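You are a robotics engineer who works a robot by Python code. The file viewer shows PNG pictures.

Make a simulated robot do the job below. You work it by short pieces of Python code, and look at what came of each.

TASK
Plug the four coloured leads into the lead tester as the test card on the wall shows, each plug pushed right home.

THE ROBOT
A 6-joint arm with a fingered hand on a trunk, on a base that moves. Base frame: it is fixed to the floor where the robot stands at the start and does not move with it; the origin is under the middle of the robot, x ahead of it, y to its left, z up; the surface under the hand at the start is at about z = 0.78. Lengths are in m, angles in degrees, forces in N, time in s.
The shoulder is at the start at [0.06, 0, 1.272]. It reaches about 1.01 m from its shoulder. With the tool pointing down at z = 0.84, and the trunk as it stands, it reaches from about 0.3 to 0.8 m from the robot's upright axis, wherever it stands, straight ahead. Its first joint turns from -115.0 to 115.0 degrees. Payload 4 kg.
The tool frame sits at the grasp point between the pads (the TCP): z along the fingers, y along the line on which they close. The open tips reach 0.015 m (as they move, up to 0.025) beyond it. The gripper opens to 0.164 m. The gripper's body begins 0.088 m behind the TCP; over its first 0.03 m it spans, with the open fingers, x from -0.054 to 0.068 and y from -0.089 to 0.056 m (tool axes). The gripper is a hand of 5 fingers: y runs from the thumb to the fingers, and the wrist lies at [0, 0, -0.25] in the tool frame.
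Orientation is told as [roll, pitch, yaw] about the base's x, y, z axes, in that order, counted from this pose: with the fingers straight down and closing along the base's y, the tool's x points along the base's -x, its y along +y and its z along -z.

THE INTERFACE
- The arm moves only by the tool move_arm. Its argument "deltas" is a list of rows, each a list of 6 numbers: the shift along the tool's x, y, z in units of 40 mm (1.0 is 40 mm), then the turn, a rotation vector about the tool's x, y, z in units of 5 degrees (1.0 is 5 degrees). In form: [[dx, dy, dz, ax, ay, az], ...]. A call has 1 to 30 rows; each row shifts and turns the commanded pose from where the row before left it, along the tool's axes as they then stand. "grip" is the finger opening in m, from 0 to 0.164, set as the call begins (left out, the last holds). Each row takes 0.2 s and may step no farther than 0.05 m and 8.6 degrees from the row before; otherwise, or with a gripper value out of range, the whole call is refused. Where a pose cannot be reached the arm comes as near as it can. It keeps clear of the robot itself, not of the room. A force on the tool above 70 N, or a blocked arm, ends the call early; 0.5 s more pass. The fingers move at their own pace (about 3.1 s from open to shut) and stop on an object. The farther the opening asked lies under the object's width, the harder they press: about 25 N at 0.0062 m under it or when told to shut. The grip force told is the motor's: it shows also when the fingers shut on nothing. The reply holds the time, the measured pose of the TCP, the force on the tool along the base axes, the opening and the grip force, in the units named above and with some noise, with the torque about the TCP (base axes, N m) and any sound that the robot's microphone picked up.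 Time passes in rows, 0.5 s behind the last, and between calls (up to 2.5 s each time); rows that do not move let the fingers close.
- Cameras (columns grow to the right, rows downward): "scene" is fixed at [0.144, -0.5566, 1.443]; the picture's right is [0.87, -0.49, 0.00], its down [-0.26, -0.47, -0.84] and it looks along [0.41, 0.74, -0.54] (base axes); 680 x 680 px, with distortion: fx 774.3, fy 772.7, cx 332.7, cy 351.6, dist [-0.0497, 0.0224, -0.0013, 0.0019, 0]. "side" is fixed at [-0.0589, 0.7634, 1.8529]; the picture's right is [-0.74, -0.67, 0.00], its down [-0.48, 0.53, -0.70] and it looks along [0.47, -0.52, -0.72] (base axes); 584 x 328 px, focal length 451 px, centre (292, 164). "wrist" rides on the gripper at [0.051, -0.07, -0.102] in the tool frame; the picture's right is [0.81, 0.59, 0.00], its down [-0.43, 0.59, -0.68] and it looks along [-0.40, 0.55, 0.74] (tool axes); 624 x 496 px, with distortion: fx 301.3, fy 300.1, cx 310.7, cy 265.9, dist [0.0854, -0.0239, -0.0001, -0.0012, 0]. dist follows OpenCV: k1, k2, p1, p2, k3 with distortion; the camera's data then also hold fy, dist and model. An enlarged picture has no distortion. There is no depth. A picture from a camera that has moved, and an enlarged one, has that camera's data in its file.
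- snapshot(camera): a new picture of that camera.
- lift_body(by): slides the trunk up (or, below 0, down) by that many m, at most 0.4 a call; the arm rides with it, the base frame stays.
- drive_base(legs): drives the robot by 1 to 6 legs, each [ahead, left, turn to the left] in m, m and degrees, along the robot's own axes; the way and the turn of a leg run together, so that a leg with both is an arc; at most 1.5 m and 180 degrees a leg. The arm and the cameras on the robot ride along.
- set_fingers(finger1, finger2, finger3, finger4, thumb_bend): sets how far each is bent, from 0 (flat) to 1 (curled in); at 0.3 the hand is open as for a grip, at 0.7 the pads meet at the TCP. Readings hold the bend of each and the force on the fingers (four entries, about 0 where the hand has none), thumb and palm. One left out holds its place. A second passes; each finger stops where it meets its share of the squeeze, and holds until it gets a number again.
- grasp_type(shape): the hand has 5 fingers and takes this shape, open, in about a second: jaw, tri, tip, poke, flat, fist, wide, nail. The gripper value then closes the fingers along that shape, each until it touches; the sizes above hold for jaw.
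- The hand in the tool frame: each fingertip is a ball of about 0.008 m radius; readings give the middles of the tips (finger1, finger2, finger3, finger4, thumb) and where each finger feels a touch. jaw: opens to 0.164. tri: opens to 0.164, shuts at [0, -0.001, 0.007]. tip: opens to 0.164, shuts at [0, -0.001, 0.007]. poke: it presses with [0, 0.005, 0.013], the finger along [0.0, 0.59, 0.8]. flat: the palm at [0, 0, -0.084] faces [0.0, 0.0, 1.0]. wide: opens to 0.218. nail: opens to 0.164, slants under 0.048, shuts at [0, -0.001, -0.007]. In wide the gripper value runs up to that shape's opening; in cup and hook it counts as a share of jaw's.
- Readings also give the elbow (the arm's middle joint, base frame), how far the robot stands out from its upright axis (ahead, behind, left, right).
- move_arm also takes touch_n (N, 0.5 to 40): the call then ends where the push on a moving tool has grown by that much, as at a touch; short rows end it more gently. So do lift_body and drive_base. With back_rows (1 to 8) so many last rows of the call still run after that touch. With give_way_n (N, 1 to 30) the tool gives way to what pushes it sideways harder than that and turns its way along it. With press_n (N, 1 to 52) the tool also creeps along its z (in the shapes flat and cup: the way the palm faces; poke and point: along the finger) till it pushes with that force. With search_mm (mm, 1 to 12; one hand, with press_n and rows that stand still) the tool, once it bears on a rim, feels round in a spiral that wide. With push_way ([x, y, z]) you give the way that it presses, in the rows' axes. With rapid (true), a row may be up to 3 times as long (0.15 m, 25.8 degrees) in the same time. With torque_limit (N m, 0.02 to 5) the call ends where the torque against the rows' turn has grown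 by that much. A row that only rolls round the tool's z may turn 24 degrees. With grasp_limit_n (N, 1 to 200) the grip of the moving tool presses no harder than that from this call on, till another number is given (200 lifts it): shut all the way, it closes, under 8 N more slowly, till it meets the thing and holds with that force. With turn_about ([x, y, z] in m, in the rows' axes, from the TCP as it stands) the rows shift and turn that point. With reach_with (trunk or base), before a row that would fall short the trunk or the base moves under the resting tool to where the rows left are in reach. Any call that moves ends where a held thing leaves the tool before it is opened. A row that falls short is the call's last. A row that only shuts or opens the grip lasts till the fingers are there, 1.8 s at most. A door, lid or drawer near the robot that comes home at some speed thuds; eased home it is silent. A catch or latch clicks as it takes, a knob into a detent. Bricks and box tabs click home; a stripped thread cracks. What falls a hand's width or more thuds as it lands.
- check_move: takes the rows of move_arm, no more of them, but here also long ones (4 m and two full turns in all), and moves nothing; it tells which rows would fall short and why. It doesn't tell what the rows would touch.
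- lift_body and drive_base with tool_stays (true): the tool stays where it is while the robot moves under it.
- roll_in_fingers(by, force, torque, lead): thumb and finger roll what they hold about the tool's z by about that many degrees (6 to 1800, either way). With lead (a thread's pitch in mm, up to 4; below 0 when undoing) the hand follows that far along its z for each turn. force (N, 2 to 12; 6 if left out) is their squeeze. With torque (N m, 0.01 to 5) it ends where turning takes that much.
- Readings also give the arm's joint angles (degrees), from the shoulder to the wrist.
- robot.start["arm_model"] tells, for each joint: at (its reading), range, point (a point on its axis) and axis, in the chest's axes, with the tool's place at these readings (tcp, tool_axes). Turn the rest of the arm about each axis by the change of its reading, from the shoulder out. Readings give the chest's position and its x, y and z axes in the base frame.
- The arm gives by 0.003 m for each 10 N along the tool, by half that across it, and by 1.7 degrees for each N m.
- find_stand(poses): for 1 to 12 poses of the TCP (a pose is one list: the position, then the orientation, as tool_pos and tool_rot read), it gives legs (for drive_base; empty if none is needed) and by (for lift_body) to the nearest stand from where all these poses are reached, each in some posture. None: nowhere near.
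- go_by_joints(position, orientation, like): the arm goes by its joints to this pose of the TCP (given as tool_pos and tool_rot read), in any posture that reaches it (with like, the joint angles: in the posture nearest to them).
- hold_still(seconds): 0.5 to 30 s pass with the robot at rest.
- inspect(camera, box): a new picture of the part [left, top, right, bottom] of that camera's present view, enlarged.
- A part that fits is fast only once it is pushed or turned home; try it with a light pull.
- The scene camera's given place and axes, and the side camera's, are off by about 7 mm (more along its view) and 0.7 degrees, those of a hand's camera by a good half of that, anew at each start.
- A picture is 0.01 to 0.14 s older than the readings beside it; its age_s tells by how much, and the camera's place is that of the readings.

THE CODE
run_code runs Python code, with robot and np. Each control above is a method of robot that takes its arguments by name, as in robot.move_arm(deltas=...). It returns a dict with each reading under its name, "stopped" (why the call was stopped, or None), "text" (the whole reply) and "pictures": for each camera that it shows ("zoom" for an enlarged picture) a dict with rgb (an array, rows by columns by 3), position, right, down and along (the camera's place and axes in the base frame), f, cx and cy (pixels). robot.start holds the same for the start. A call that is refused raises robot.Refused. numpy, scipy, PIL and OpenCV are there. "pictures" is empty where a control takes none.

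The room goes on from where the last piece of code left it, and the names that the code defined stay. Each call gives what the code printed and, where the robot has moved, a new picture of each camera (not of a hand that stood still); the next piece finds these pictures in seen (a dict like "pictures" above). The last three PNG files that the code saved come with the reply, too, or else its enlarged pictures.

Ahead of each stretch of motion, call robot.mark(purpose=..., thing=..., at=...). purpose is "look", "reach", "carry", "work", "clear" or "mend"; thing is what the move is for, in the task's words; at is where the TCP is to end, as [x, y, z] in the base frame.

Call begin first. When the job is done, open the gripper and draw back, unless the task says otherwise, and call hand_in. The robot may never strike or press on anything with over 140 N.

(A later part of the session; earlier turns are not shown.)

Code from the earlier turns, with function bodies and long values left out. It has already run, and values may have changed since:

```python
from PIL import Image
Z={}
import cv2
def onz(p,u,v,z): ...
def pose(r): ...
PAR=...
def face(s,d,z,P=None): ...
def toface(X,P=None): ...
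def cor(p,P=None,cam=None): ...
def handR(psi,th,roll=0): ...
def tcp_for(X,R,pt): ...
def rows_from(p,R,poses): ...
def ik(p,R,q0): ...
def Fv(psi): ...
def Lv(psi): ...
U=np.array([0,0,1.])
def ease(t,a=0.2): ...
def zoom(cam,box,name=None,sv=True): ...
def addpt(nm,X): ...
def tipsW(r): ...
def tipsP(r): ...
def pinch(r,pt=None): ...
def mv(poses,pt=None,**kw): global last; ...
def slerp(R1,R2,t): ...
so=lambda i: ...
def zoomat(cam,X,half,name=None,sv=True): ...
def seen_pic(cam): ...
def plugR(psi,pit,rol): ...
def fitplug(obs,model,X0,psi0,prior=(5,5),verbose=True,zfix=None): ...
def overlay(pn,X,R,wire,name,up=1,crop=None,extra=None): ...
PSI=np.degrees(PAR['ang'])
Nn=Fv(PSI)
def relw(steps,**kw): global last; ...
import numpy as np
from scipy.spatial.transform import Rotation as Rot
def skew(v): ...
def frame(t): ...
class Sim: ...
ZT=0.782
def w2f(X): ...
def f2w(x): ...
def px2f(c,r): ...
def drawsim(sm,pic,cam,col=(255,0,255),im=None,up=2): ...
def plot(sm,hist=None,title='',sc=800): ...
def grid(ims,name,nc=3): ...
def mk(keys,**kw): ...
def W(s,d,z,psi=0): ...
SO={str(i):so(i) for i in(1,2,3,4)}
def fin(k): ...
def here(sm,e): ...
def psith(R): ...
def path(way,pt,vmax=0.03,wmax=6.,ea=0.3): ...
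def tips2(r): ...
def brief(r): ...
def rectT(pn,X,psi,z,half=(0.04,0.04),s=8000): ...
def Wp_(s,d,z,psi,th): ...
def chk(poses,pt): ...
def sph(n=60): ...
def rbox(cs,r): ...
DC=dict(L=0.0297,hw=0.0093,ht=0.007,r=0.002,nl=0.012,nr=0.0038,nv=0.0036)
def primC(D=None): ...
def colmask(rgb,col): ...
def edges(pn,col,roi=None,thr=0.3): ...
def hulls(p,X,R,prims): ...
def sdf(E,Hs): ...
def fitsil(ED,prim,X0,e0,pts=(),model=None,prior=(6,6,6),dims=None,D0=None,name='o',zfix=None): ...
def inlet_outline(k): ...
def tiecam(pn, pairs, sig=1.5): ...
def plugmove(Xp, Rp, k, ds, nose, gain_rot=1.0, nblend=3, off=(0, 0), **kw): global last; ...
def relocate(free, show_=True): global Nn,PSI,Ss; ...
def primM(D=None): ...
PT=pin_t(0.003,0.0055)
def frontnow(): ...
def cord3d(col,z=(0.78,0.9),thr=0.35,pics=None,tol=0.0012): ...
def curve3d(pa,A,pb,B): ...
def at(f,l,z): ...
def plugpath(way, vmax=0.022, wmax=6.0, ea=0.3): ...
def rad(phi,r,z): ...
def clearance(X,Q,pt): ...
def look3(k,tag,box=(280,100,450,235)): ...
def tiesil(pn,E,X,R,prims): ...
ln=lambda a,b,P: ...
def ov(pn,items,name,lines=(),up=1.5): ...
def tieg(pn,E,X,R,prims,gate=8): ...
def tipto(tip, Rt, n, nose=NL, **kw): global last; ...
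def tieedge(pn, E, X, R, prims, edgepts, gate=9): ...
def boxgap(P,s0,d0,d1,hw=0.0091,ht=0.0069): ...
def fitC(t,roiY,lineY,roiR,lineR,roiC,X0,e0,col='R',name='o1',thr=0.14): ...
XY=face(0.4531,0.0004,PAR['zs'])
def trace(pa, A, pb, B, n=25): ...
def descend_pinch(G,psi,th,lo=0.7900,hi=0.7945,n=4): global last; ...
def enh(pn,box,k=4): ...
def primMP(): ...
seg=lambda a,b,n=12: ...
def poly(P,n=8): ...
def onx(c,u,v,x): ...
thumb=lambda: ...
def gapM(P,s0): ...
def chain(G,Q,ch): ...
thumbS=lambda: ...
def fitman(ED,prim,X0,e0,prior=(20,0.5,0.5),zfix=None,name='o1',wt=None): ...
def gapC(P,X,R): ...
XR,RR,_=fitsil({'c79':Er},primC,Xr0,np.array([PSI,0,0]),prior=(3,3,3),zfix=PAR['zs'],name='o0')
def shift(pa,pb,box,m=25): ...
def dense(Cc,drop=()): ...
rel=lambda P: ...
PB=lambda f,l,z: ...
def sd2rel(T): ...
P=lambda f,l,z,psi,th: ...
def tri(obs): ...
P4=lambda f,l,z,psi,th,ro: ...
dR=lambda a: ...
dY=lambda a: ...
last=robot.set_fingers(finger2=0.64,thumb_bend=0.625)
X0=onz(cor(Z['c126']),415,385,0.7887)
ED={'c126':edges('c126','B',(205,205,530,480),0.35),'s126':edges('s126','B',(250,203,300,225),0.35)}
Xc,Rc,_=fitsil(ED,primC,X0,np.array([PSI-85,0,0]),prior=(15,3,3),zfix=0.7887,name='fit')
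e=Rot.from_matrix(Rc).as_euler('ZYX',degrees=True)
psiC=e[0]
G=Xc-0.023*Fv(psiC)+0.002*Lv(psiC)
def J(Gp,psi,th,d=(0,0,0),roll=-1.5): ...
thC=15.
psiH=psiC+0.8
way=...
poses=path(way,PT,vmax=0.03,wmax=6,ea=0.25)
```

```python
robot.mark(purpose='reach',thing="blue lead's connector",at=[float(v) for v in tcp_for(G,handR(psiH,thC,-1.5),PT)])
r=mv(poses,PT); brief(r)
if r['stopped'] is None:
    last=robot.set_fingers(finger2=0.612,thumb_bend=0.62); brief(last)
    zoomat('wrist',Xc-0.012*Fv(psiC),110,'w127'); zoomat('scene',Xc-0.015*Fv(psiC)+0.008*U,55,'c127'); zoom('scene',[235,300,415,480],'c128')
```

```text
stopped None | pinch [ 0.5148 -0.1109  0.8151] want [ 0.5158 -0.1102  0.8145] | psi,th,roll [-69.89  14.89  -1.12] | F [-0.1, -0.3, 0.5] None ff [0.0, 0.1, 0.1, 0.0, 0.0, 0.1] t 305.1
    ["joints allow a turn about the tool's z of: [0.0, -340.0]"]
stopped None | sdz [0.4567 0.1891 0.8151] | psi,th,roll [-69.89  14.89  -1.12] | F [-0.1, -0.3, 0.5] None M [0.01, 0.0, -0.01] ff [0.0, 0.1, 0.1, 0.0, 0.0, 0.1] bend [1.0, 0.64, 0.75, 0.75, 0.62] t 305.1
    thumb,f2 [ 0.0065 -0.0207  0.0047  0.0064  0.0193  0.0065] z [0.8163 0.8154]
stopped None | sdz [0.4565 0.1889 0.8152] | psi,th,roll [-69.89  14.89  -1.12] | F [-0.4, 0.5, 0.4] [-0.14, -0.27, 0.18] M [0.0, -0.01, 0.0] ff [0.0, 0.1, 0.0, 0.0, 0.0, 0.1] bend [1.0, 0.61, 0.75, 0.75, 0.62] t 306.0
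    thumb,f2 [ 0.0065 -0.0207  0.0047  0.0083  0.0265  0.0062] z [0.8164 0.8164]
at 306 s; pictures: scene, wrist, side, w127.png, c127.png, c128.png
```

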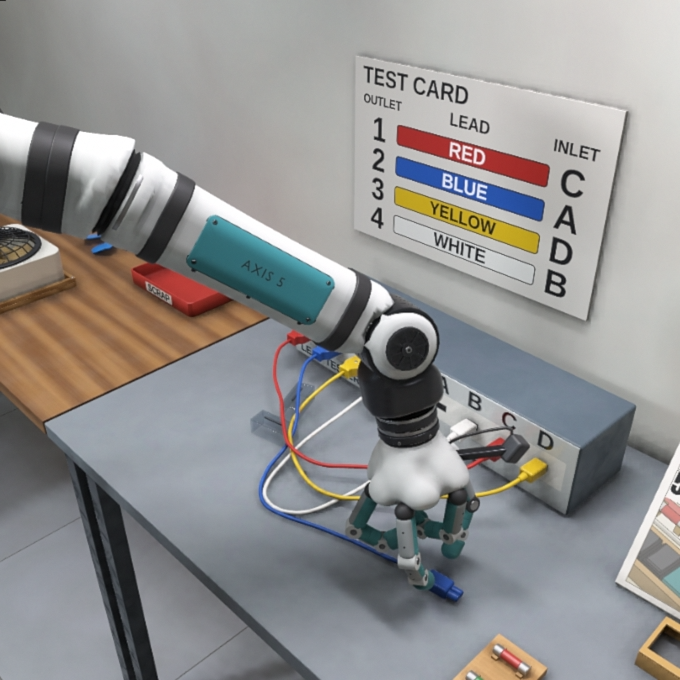

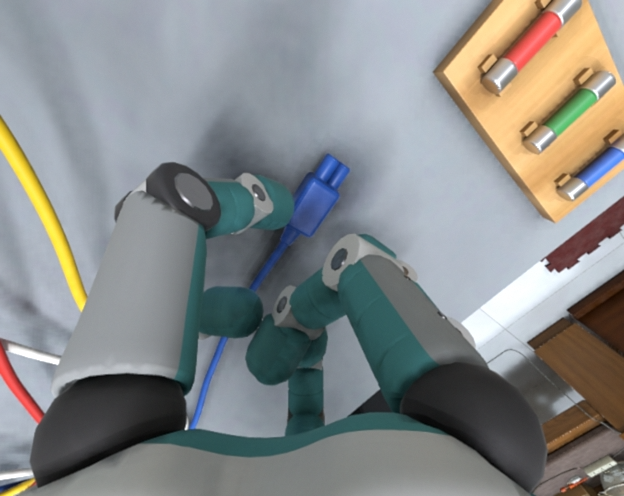

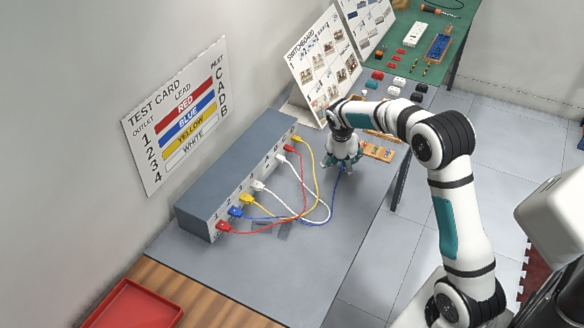

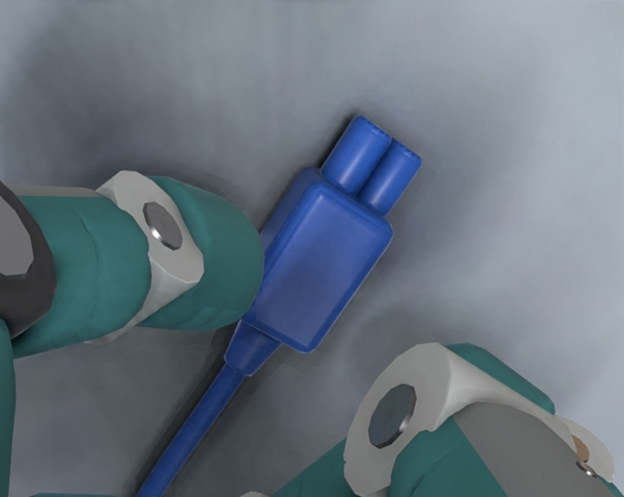

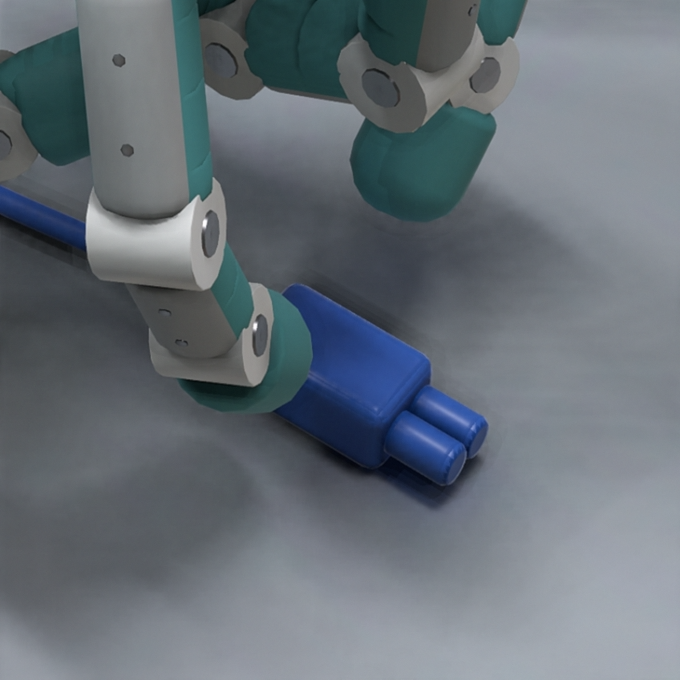

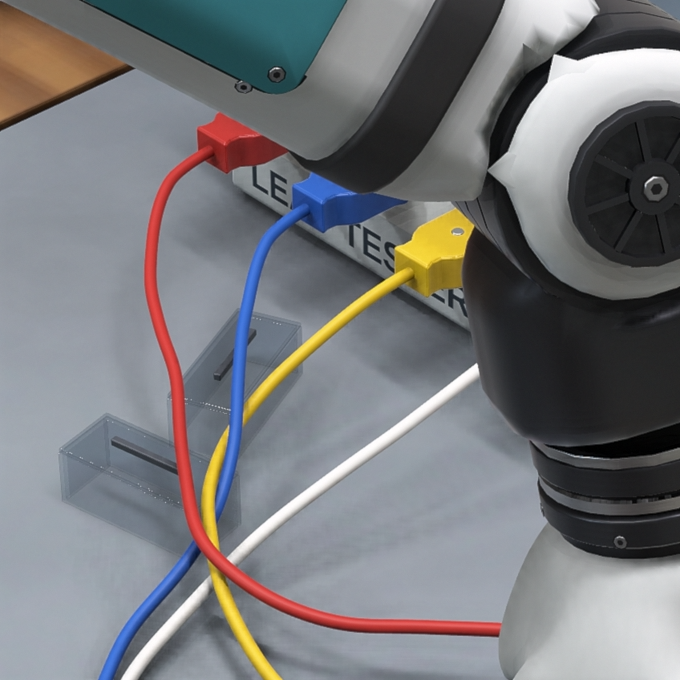

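```python
ED={'w127':edges('w127','B',(215,100,435,385),0.35),'c127':edges('c127','B',(270,275,500,492),0.4),'c126':edges('c126','B',(205,205,530,440),0.35)}
Xc2,Rc2,_=fitsil(ED,primC,Xc,np.array([psiC,0,0]),prior=(15,2,2),name='fit'); print(Xc2,Xc)
Xc3,Rc3,_=fitsil({'w127':ED['w127']},primC,Xc,np.array([psiC,0,0]),prior=(15,.5,.5),zfix=0.7887,name='fit0'); print(Xc3)
zoom('scene',[240,375,330,465],'c129'); zoom('side',[240,205,320,250],'s129',sv=True)
st=np.asarray(robot.start['pictures']['scene']['rgb']).astype(np.uint8)[375:465,240:330]; st=cv2.resize(st,(680,680),interpolation=cv2.INTER_CUBIC)
Image.fromarray(np.hstack([st,np.asarray(Z['c129']['rgb']).astype(np.uint8)])).save('cmp.png')
```

```text
front sdz [0.4797 0.1878 0.7897] psi-PSI,pitch,roll [-81.57   0.05   0.87]  {'w127': (215, 1.11), 'c127': (221, 1.21), 'c126': (302, 1.64)}
[ 0.521  -0.133   0.7897] [ 0.5215 -0.1325  0.7887]
front sdz [0.4789 0.1882 0.7888] psi-PSI,pitch,roll [-81.53  -0.22   0.93]  {'w127': (249, 1.07)}
[ 0.5204 -0.1323  0.7888]
at 306 s; pictures: c129.png, s129.png, cmp.png
```

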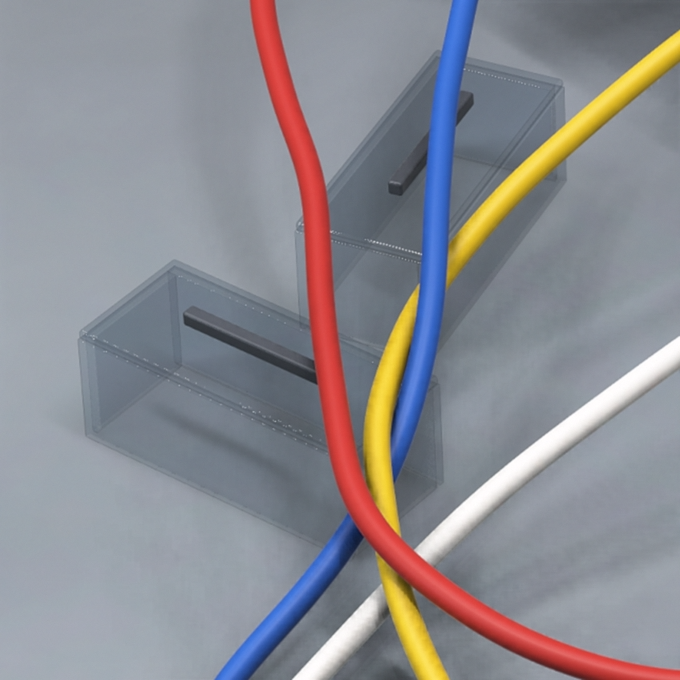

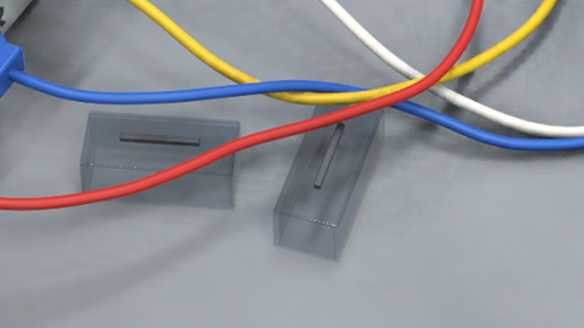

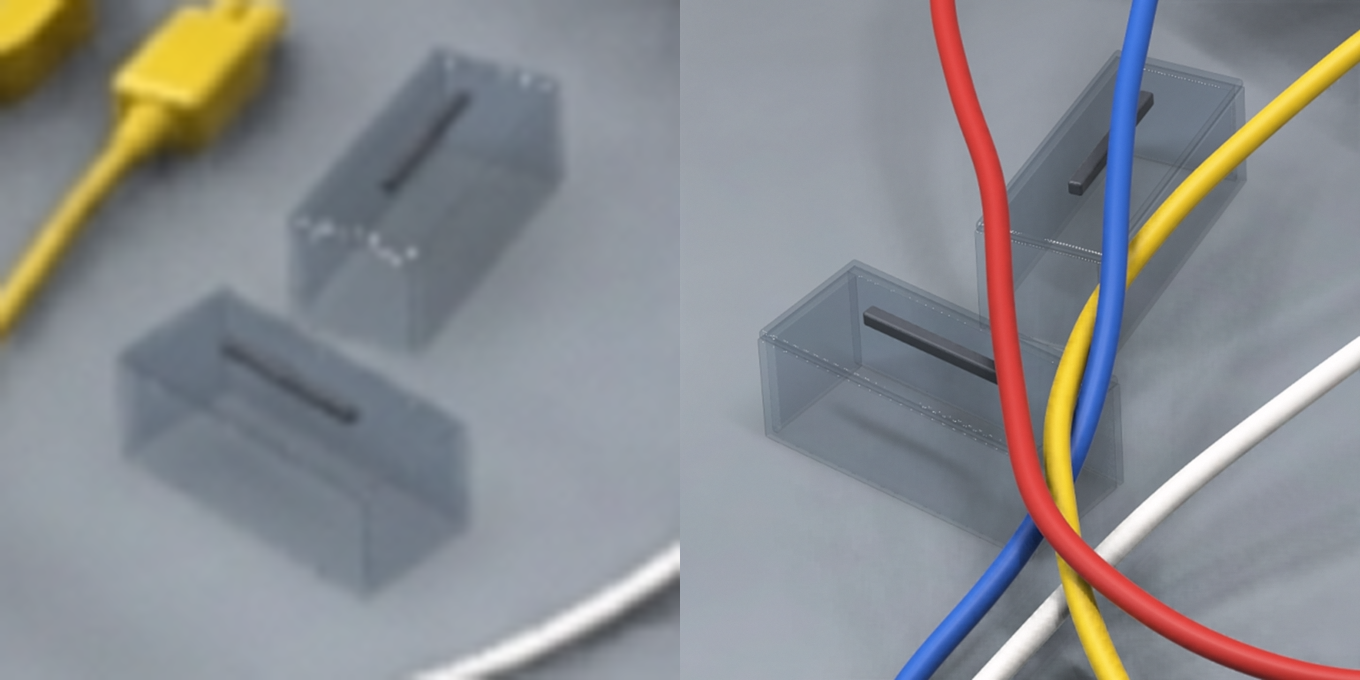

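```python
psiC=-69.05; Xc=np.array([0.5207,-0.1327,0.7887]); G=Xc-0.0235*Fv(psiC)+0.0025*Lv(psiC); G[2]=0.7910
X0=pinch(last); R0=pose(last)[1]; Q=handR(psiC-0.3,15.3,-1.2)
poses=[(X0+(G-X0)*t,slerp(R0,Q,t)) for t in ease(np.arange(1,6)/5,0.4)]
if chk(poses,PT):
    r=mv(poses,PT,touch_n=4); T=tipsW(last)[[4,1]]
    print('tips z',T[:,2],'f',[((t-Xc)@Fv(psiC)).round(4) for t in T],'l',[((t-Xc)@Lv(psiC)).round(4) for t in T],last['finger forces'],'PT',((pinch(last)-Xc)@Fv(psiC)).round(4),((pinch(last)-Xc)@Lv(psiC)).round(4))
    zoomat('wrist',Xc-0.012*Fv(psiC),120,'w130'); zoomat('scene',Xc-0.015*Fv(psiC)+0.004*U,55,'c130')
```

```text
would fall short: row 1, 2, 3, 4, 5 (row 1: joint 6 at its end (1 is at the shoulder); short by 0.003 m and 85.0 degrees; another posture of the arm reaches the last pose; with reach_with the robot looks for a place from which the rows are in reach) | joints min [ 21.  28.  -0.  97. -18.  44. 167.] max [ 21.  29.   0.  98. -16.  47. 168.]
at 306 s; pictures: scene, wrist, side
```

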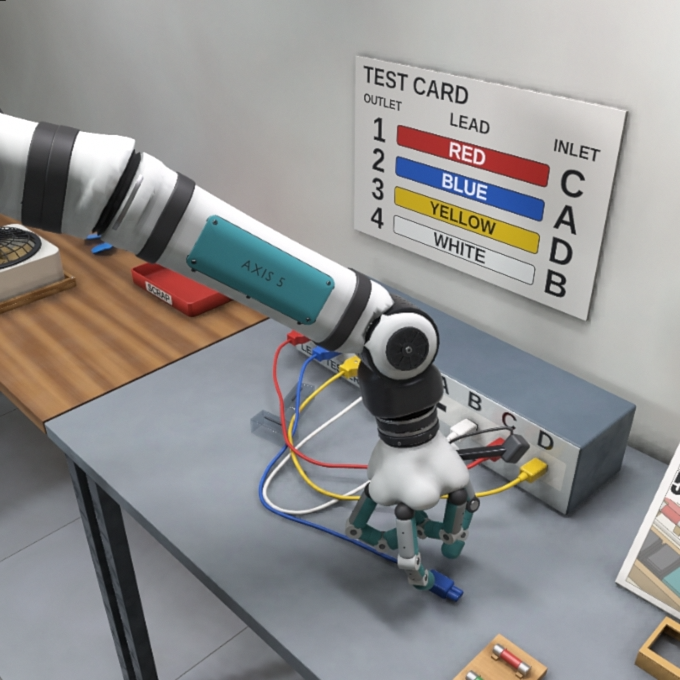

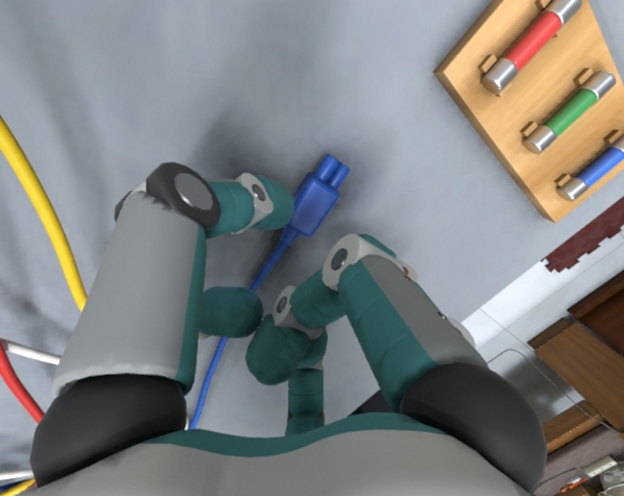

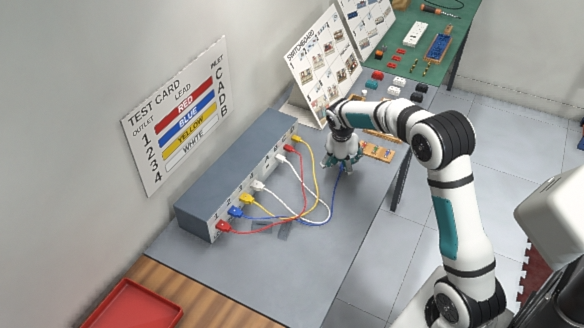

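```python
print(last['joint angles'],last['tool_rot'],[ (j['at'],j['range']) for j in robot.start['arm_model']['joints']] if 'joints' in robot.start['arm_model'] else robot.start['arm_model'])
p,R=pose(last)
for dpsi,th in ((-0.3,15.3),(0.5,15),(1.5,15),(1,14),(3,15)):
    Q=handR(psiC+dpsi,th,-1.2); poses=[(X0+(G-X0)*t,slerp(R0,Q,t)) for t in ease(np.arange(1,6)/5,0.4)]
    rows=rows_from(p,R,[(tcp_for(X,Q_,PT),Q_) for X,Q_ in poses]); print(dpsi,th,np.round(rows[0],3),robot.check_move(deltas=rows)['text'].split('\n')[0][:160])
print(robot.check_move(deltas=[[0,0,0,0,0,0]])['text'].split('\n')[0])
```

```text
[21.3, 27.4, 0.0, 96.8, -16.1, 47.6, 166.3] [-3.6, 14.5, 91.8] {'at': [-24.96, 20.09, 0.0, 116.73, 0.03, 43.16, -65.06], 'range': [[-112.0, 112.0], [-18.0, 155.0], [0.0, 0.0], [2.0, 147.0], [-164.0, 164.0], [-81.0, 81.0], [-172.0, 172.0]], 'point': [[0.0587, -0.0018, -0.0996], [0.0585, -0.002, 0.0004], [0.0914, 0.0132, 0.0998], [0.2012, 0.0641, 0.3186], [0.3073, 0.1136, 0.2511], [0.4781, 0.1932, 0.051], [0.4782, 0.1934, -0.019]], 'axis': [[0.0011, 0.0015, -1.0], [-0.4219, 0.9066, 0.0009], [0.0, 0.0, 0.0], [-0.4219, 0.9066, 0.0009], [0.6212, 0.2899, -0.7281], [-0.4216, 0.9068, 0.0013], [0.0013, 0.002, -1.0]], 'slides': [False, False, False, False, False, False, False], 'tcp': [0.4784, 0.1937, -0.1991], 'tool_axes': [[-1.0, 0.0, -0.0013], [0.0, 1.0, 0.002], [0.0013, 0.002, -1.0]]}
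-0.3 15.3 [-0.015 -0.012  0.047 -2.882 -1.671 18.327] would fall short: row 1, 2, 3, 4, 5 (row 1: joint 6 at its end (1 is at the shoulder); short by 0.003 m and 85.0 degrees; another posture of the arm reaches the
0.5 15 [-0.015 -0.011  0.047 -2.874 -1.676 18.316] would fall short: row 1, 2, 3, 4, 5 (row 1: joint 6 at its end (1 is at the shoulder); short by 0.003 m and 85.0 degrees; another posture of the arm reaches the
1.5 15 [-0.015 -0.011  0.047 -2.869 -1.675 18.3  ] would fall short: row 1, 2, 3, 4, 5 (row 1: joint 6 at its end (1 is at the shoulder); short by 0.003 m and 85.0 degrees; another posture of the arm reaches the
1 14 [-0.015 -0.011  0.047 -2.863 -1.692 18.31 ] would fall short: row 1, 2, 3, 4, 5 (row 1: joint 6 at its end (1 is at the shoulder); short by 0.003 m and 85.0 degrees; another posture of the arm reaches the
3 15 [-0.016 -0.011  0.047 -2.86  -1.673 18.276] would fall short: row 1, 2, 3, 4, 5 (row 1: joint 6 at its end (1 is at the shoulder); short by 0.003 m and 85.0 degrees; another posture of the arm reaches the
every row is in reach
at 306 s; pictures: scene, wrist, side
```

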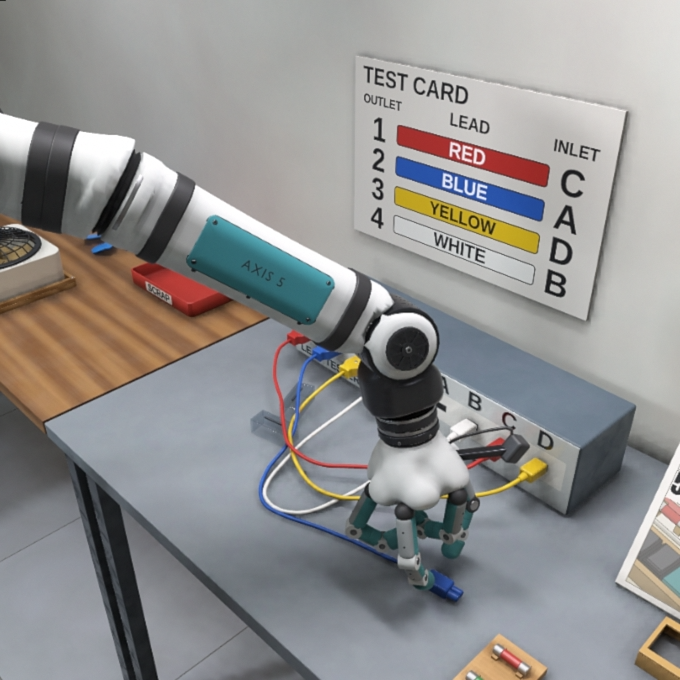

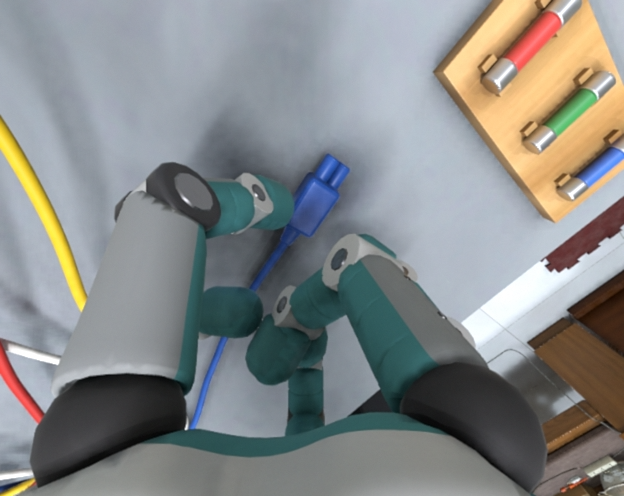

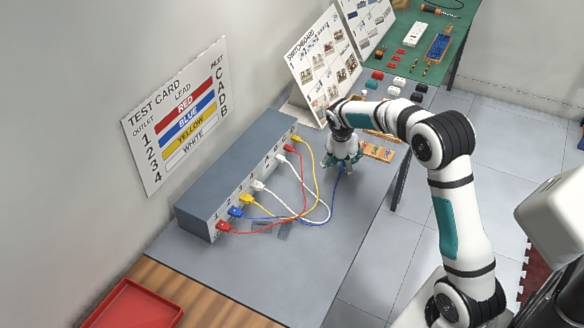

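```python
import types,dis
used={}
def gl(co):
    s={i.argval for i in dis.get_instructions(co) if i.opname=='LOAD_GLOBAL'}
    for c_ in co.co_consts:
        if isinstance(c_,types.CodeType): s|=gl(c_)
    return s
for k_,f_ in list(globals().items()):
    if isinstance(f_,types.FunctionType) and f_.__globals__ is globals():
        for n_ in gl(f_.__code__):
            if n_ in globals() and not isinstance(globals()[n_],(types.FunctionType,types.ModuleType,type)): used.setdefault(n_,[]).append(k_)
print(used)
```

```text
{'Z': ['tri', 'add', 'BA', 'zoom', 'fitplug', 'overlay', 'rectT', 'edges', 'fitsil', 'tiecam', 'curve3d', 'tiesil', 'ov', 'tieg', 'tieedge', 'trace', 'enh', 'fitman', 'shift'], 'R0': ['toolR', 'rpy'], 'P0': ['inplane'], 'Rt0': ['inplane'], 'e': ['inplane'], 'nrm': ['inplane'], 'OBS': ['add', 'BA'], 'PAR': ['face', 'toface', 'cor', 'BA', 'newgrp', 'addpt', 'so', 'inlet_outline', 'tiecam', 'plugmove', 'relocate', 'look3', 'tiesil', 'tieedge', 'boxgap', 'gapM'], 'PRI': ['BA', 'newgrp', 'tiecam'], 'EXTRA': ['BA'], 'Bt': ['handR', 'tipsP', 'tips2'], 'ft': ['pin_t'], 'zt': ['pin_t', 'psith'], 'lt': ['psith'], 'last': ['fk', 'mv', 'relw', 'path', 'rectT', 'chk', 'plugmove', 'frontnow', 'plugpath', 'f', 'tipto', 'fitC', 'descend_pinch', 'J'], 'AM': ['fk'], 'cnt': ['zoom'], 'robot': ['zoom', 'mv', 'seen_pic', 'relw', 'chk', 'plugmove', 'f', 'tipto', 'descend_pinch'], 'PT': ['pinch', 'mv', 'f', 'chain', 'J'], 'ZT': ['rel', 'w2f', 'f2w', 'P', 'Wp_', 'cord3d', 'curve3d', 'plugpath', 'clearance', 'trace', 'dense', 'PB', 'sd2rel'], 'Lb': ['rel', 'P', 'PB'], 'Fb': ['rel', 'P', 'PB'], 'Nk': ['rel', 'P', 'PB'], 'S0': ['seen_pic'], 'LEADS': ['plot', 'mk'], 'COV': ['mk'], 'SO': ['fin', 'inlet_outline', 'plugmove', 'look3'], 'L_': ['at'], 'XC': ['at'], 'F_': ['at'], 'PSI':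 ['Wp_', 'fitsil', 'plugmove', 'relocate', 'plugpath', 'tipto'], 'SP': ['rbox'], 'CI': ['primC', 'primMP'], 'DC': ['primC'], 'PAR0': ['relocate'], 'Ss': ['relocate', 'dR'], 'U': ['relocate', 'dY'], 'DM': ['primM'], 'PF': ['frontnow', 'plugpath', 'tipto'], 'seen': ['cord3d'], 'PFR': ['plugpath', 'tipto'], 'KEY': ['clearance'], 'RY': ['fitC'], 'NL': ['fitC'], 'XY': ['fitC'], 'NP': ['primMP'], 'pT': ['onx'], 'RT': ['onx'], 'tipT': ['thumb'], 'thB': ['PB'], 'psiB': ['PB']}
at 306 s; pictures: none, as the robot has not moved
```

```python
R0=np.diag([-1.,1,-1]); a=psith(pose(last)[1]); print(a); assert abs(a[0]+69.89)<0.1 and abs(a[1]-14.89)<0.1
Xa=pinch(last); Ra=pose(last)[1]; Q=handR(psiC,16.8,-1.2)
poses=[(Xa+(G-Xa)*t,slerp(Ra,Q,t)) for t in ease(np.arange(1,6)/5,0.4)]
if chk(poses,PT):
    r=mv(poses,PT,touch_n=4); T=tipsW(last)[[4,1]]
    print('tips z',T[:,2],'f',[((t-Xc)@Fv(psiC)).round(4) for t in T],'l',[((t-Xc)@Lv(psiC)).round(4) for t in T],last['finger forces'],'PT',((pinch(last)-Xc)@Fv(psiC)).round(4),((pinch(last)-Xc)@Lv(psiC)).round(4))
    zoomat('wrist',Xc-0.012*Fv(psiC),120,'w130'); zoomat('scene',Xc-0.015*Fv(psiC)+0.004*U,55,'c130')
```

```text
(np.float64(-69.88830836175805), np.float64(14.889753829273321), np.float64(-1.1205752884581526))
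every row is in reach | joints min [ 20.  28.  -0.  97. -20.  43. 167.] max [ 21.  29.   0.  99. -17.  47. 170.]
stopped None | pinch [ 0.5144 -0.1092  0.7928] want [ 0.5146 -0.1099  0.791 ] | psi,th,roll [-69.48  16.94  -1.6 ] | F [-0.7, -0.1, -0.5] None ff [0.1, 0.0, 0.0, 0.0, 0.0, 0.1] t 307.7
    ["joints allow a turn about the tool's z of: [0.0, -340.0]"]
tips z [0.794  0.7944] f [np.float64(-0.0209), np.float64(-0.0191)] l [np.float64(0.0232), np.float64(-0.024)] [0.1, 0.0, 0.0, 0.0, 0.0, 0.1] PT -0.0242 0.0025
at 308 s; pictures: scene, wrist, side, w130.png, c130.png
```

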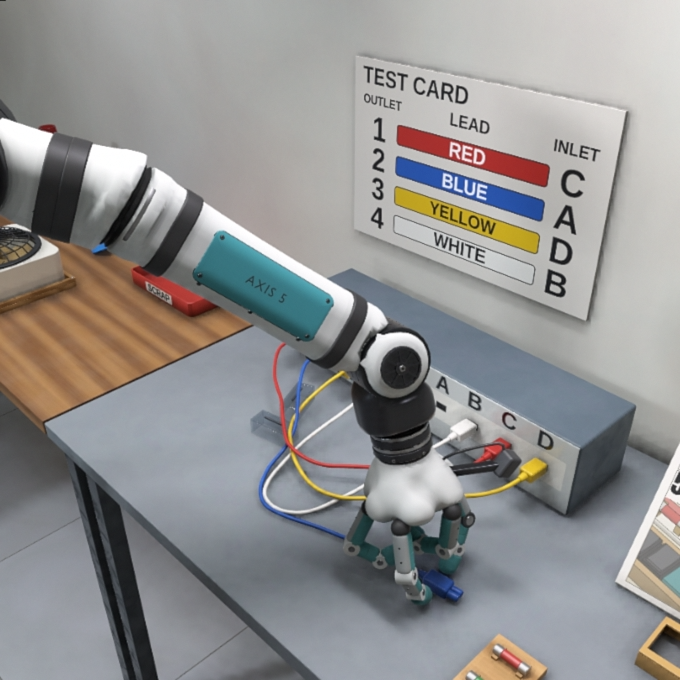

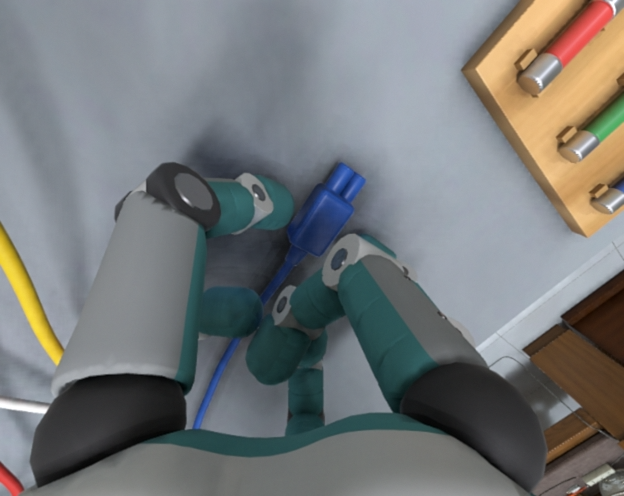

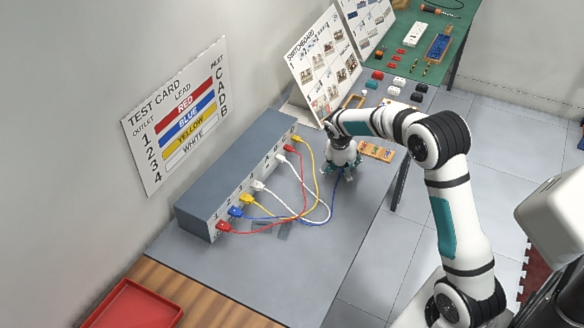

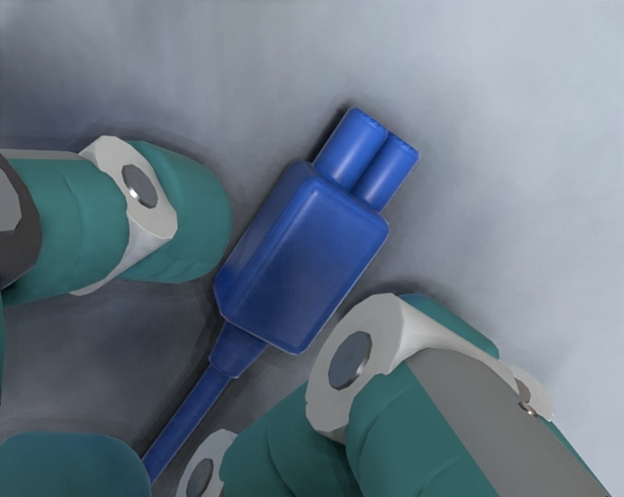

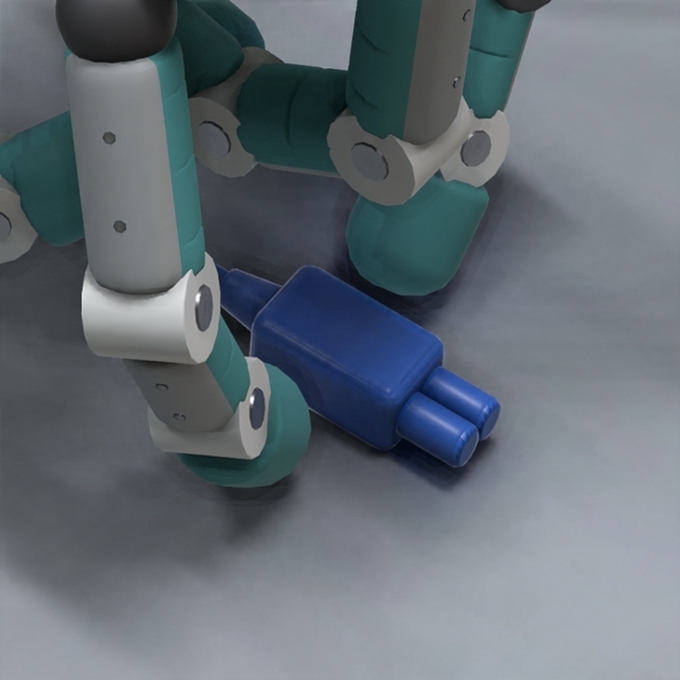

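```python
r=relw([-0.0011*U+0.0003*Fv(psiC),-0.0009*U+0.0002*Fv(psiC)]); T=tipsW(last)[[4,1]]
if T[:,2].min()>0.7908 and T[:,2].max()<0.7936:
    last=robot.set_fingers(finger2=0.8,thumb_bend=0.8); brief(last)
    zoomat('wrist',Xc-0.012*Fv(psiC)-0.004*Lv(psiC),120,'w131'); zoomat('scene',Xc-0.015*Fv(psiC)+0.004*U,55,'c131')
```

```text
stopped None | sdz [0.4562 0.1879 0.7905] | psi,th,roll [-69.48  16.94  -1.6 ] | F [0.7, 0.4, 0.1] None M [0.02, 0.0, -0.01] ff [0.1, 0.0, 0.0, 0.1, 0.0, 0.0] bend [1.0, 0.61, 0.75, 0.75, 0.62] t 308.5
    thumb,f2 [ 0.0065 -0.0207  0.0047  0.0083  0.0265  0.0062] z [0.7917 0.7921]
stopped None | sdz [0.4555 0.1905 0.7911] | psi,th,roll [-69.39  17.04  -1.63] | F [0.3, -0.5, 2.8] [0.45, 0.17, 0.82] M [-0.02, 0.03, -0.02] ff [0.0, 12.1, 0.1, 0.1, 12.3, 0.1] bend [1.0, 0.63, 0.75, 0.75, 0.69] t 309.6
    ['touch: [-, [0.0094, 0.016, 0.0057], -, -, [0.0021, -0.0023, 0.0036]]']
    thumb,f2 [ 0.0023 -0.0055  0.0033  0.0053  0.0233  0.0055] z [0.7929 0.7924]
at 310 s; pictures: scene, wrist, side, w131.png, c131.png
```

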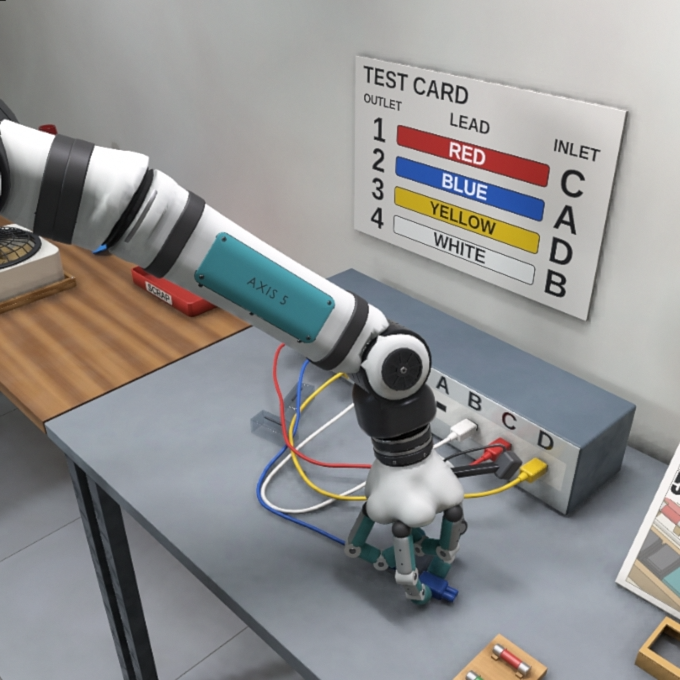

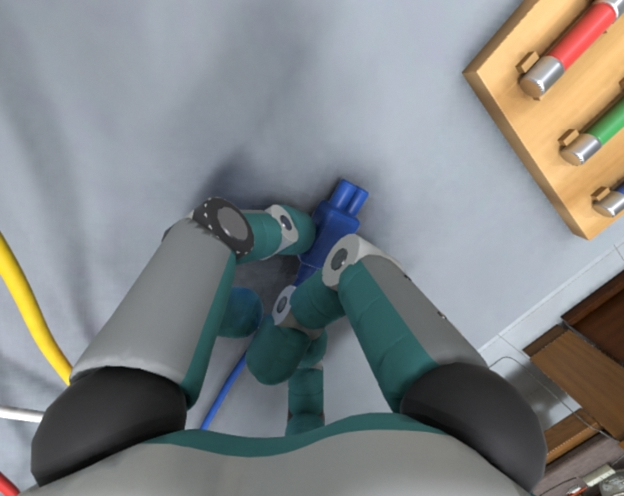

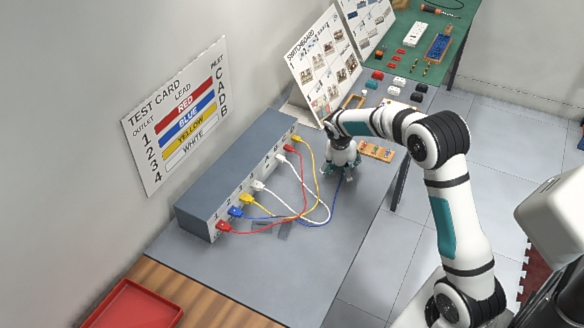

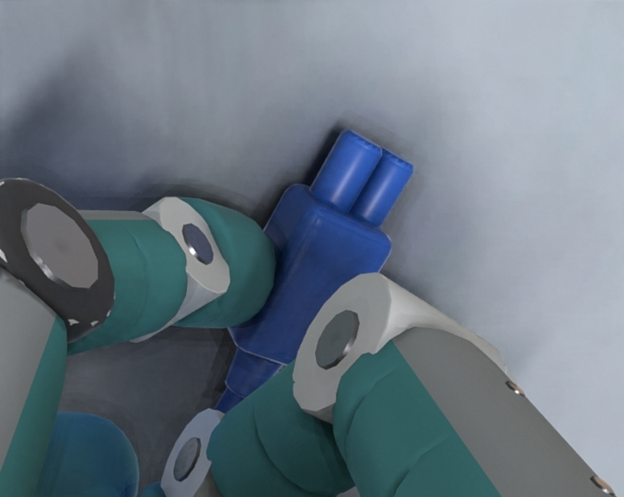

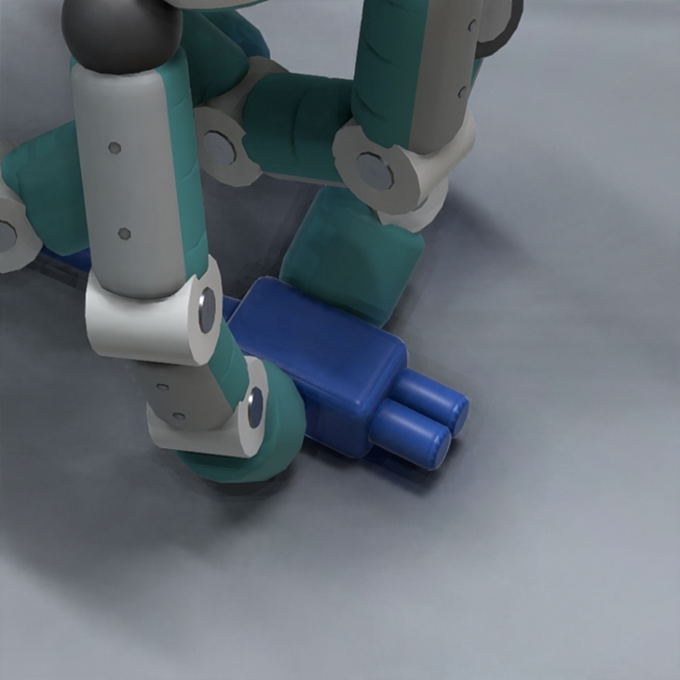

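```python
ED={'w131':edges('w131','B',(215,120,425,400),0.35),'c131':edges('c131','B',(225,270,480,478),0.4)}
Xq,Rq,_=fitsil(ED,primC,Xc-0.004*Fv(psiC)-0.005*Lv(psiC),np.array([psiC+4,0,0]),prior=(10,4,4),name='fit')
print('tips in connector frame',[((t-Xq)@Rq).round(4) for t in tipsW(last)[[4,1]]])
p,R=pose(last); PF=R.T@(Xq-p); PFR=R.T@Rq
relocate(['A'])
Qh=plugR(PSI,1.2,0)@PFR.T; print('hand at insertion',psith(Qh)-np.array([PSI,0,0])); clearance(face(SO['A'],0.0065,PAR['zs']),Qh,PF)
```

```text
front sdz [0.4765 0.1927 0.7898] psi-PSI,pitch,roll [-75.65   0.24   5.98]  {'w131': (128, 1.49), 'c131': (176, 1.11)}
tips in connector frame [array([-0.0205,  0.0132,  0.0018]), array([-0.0201, -0.0156,  0.0044])]
[('A', 'si', 0.0)]
tester: ends moved from start (mm) [np.float64(2.4), np.float64(10.9)] turn 1.38
hand at insertion [-6.3901 18.6504 -7.4725]
   f1pip      s 0.284 d 0.012 z 0.110  gap to tester 0.001
   f1base     s 0.277 d 0.016 z 0.160  gap to tester 0.043
   thpip      s 0.240 d 0.027 z 0.101  gap to tester 0.015
   thpip_open s 0.230 d 0.023 z 0.102  gap to tester 0.011
   thbase     s 0.233 d 0.041 z 0.145  gap to tester 0.043
   f2pip      s 0.335 d 0.035 z 0.116  gap to tester 0.024
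   cam        s 0.223 d -0.012 z 0.177  gap to tester 0.053
   f3dip      s 0.308 d 0.076 z 0.076  gap to tester 0.066
   f3pip      s 0.318 d 0.104 z 0.093  gap to tester 0.092
   f4dip      s 0.256 d 0.070 z 0.069  gap to tester 0.060
   f4pip      s 0.237 d 0.095 z 0.082  gap to tester 0.083
   thpip_wide s 0.220 d 0.020 z 0.105  gap to tester 0.008
at 310 s; pictures: fit.png
```

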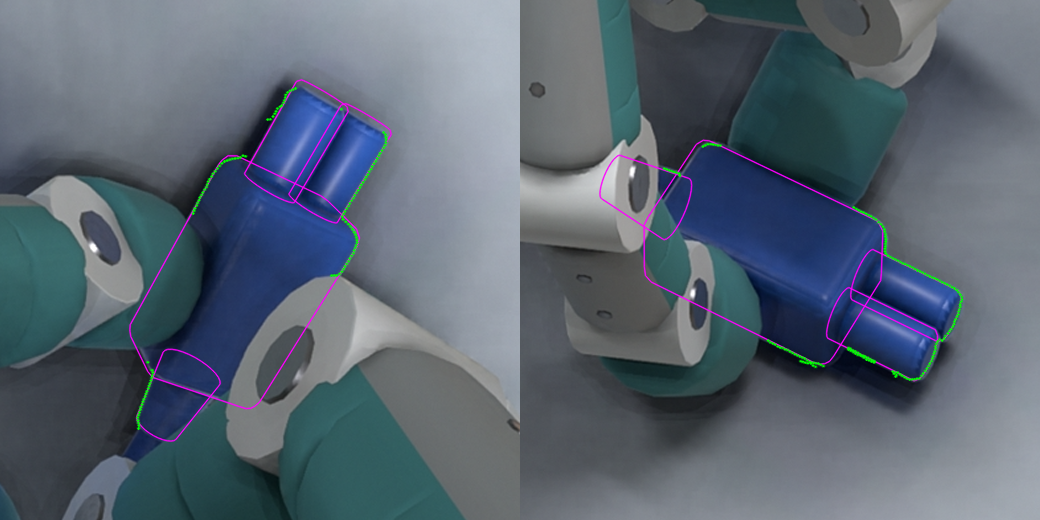

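```python
poses=plugpath([(0.471,0.187,0.033,-71,0.5,5),(0.432,0.150,0.083,-52,1,3),(0.362,0.092,0.100,-22,1,1.5),(0.308,0.050,0.081,-3,1,1),(SO['A'],0.031,0.0575,0,1.2,1)],vmax=0.02,wmax=5.5); print(len(poses))
if chk(poses,PF):
    robot.mark(purpose='carry',thing="blue lead's connector to inlet A",at=[float(v) for v in tcp_for(*poses[-1],PF)])
    r=mv(poses,PF); brief(r)
    p,R=pose(last); Xf=p+R@PF; print(toface(Xf))
    zoomat('wrist',Xf+0.008*Nn,130,'w132'); zoomat('scene',Xf+0.008*Nn,50,'c132'); zoomat('side',Xf+0.012*Nn,24,'s132')
```

```text
23
every row is in reach | joints min [  6.  19.  -0.  97. -20.  38.  98.] max [ 20.  29.   0.  99.  -4.  47. 170.]
stopped None | pinch [0.6364 0.0782 0.8379] want [0.6347 0.079  0.8395] | psi,th,roll [ 6.28 18.71 -6.64] | F [0.5, -0.1, -1.0] None ff [0.0, 12.2, 0.0, 0.0, 12.2, 0.1] t 314.4
    ['touch: [-, [0.0104, 0.0161, 0.0059], -, -, [0.0019, -0.0009, 0.0039]]', "joints allow a turn about the tool's z of: [70.0, -270.0]"]
stopped None | sdz [0.291  0.0494 0.8382] | psi,th,roll [ 6.28 18.71 -6.64] | F [0.5, -0.1, -1.0] None M [0.01, -0.02, 0.0] ff [0.0, 12.2, 0.0, 0.0, 12.2, 0.1] bend [1.0, 0.63, 0.75, 0.75, 0.69] t 314.4
    ['touch: [-, [0.0104, 0.0161, 0.0059], -, -, [0.0019, -0.0009, 0.0039]]']
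    thumb,f2 [ 0.0023 -0.0055  0.0033  0.0053  0.0233  0.0055] z [0.8394 0.8416]
[0.2984 0.0296 0.8379]
at 314 s; pictures: scene, wrist, side, w132.png, c132.png, s132.png
```

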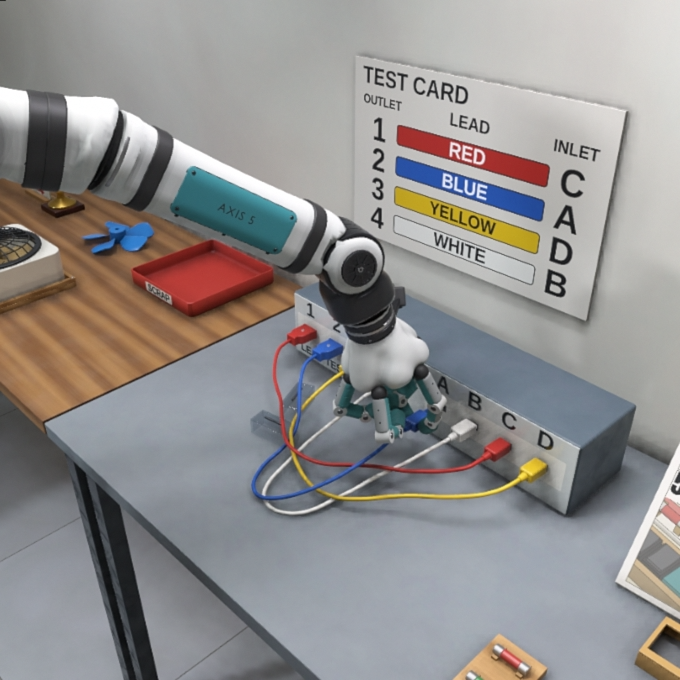

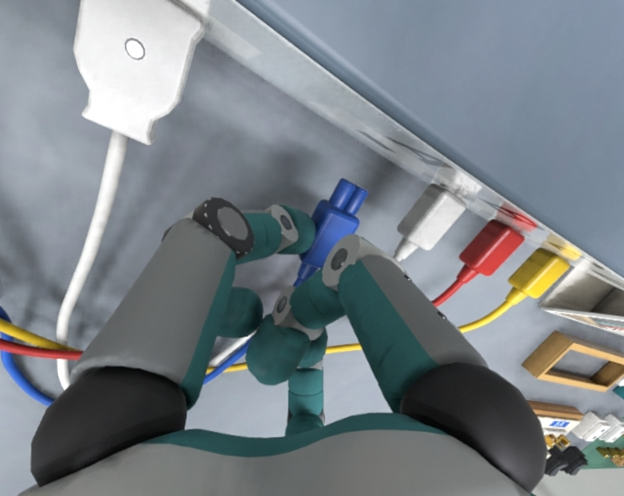

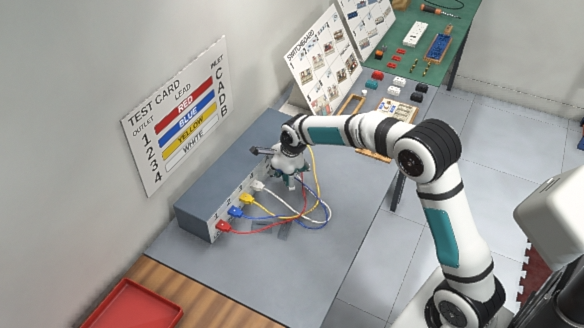

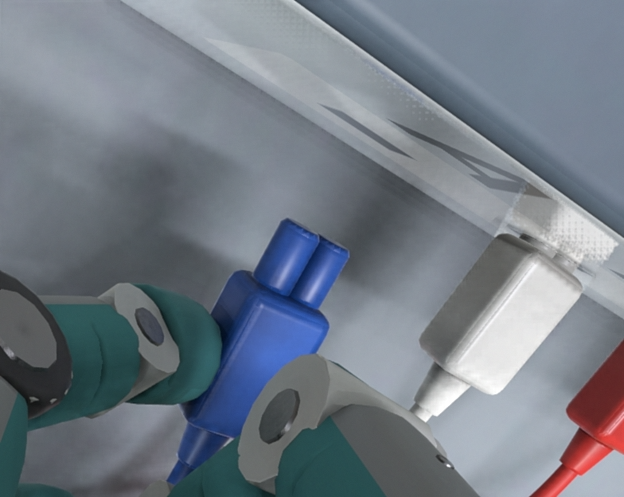

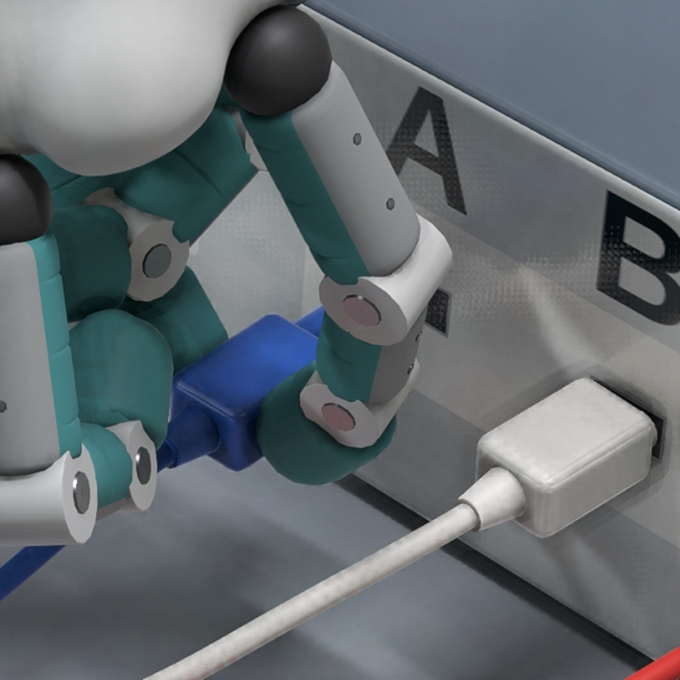

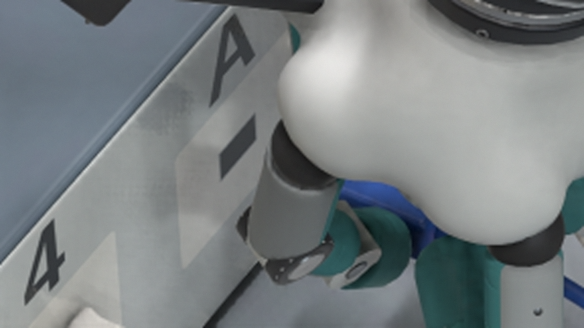

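```python
print('seated red',toface(XR),'yellow',toface(XY))
zoom('wrist',[385,170,585,330],'w133'); zoomat('scene',face(0.40,0.012,PAR['zs']),62,'c133')
items=[(face(SO[k],0.0,PAR['zs']),plugR(PSI,0,0),primC()) for k in 'BCD']
items=[(face(SO[k],toface(XR)[1],PAR['zs']),plugR(PSI,0,0),primC()) for k in 'BCD']
ov('c133',items,'o1',up=2)
```

```text
seated red [0.4011 0.0003 0.8369] yellow [0.4532 0.0002 0.8369]
at 314 s; pictures: w133.png, c133.png, o1.png
```

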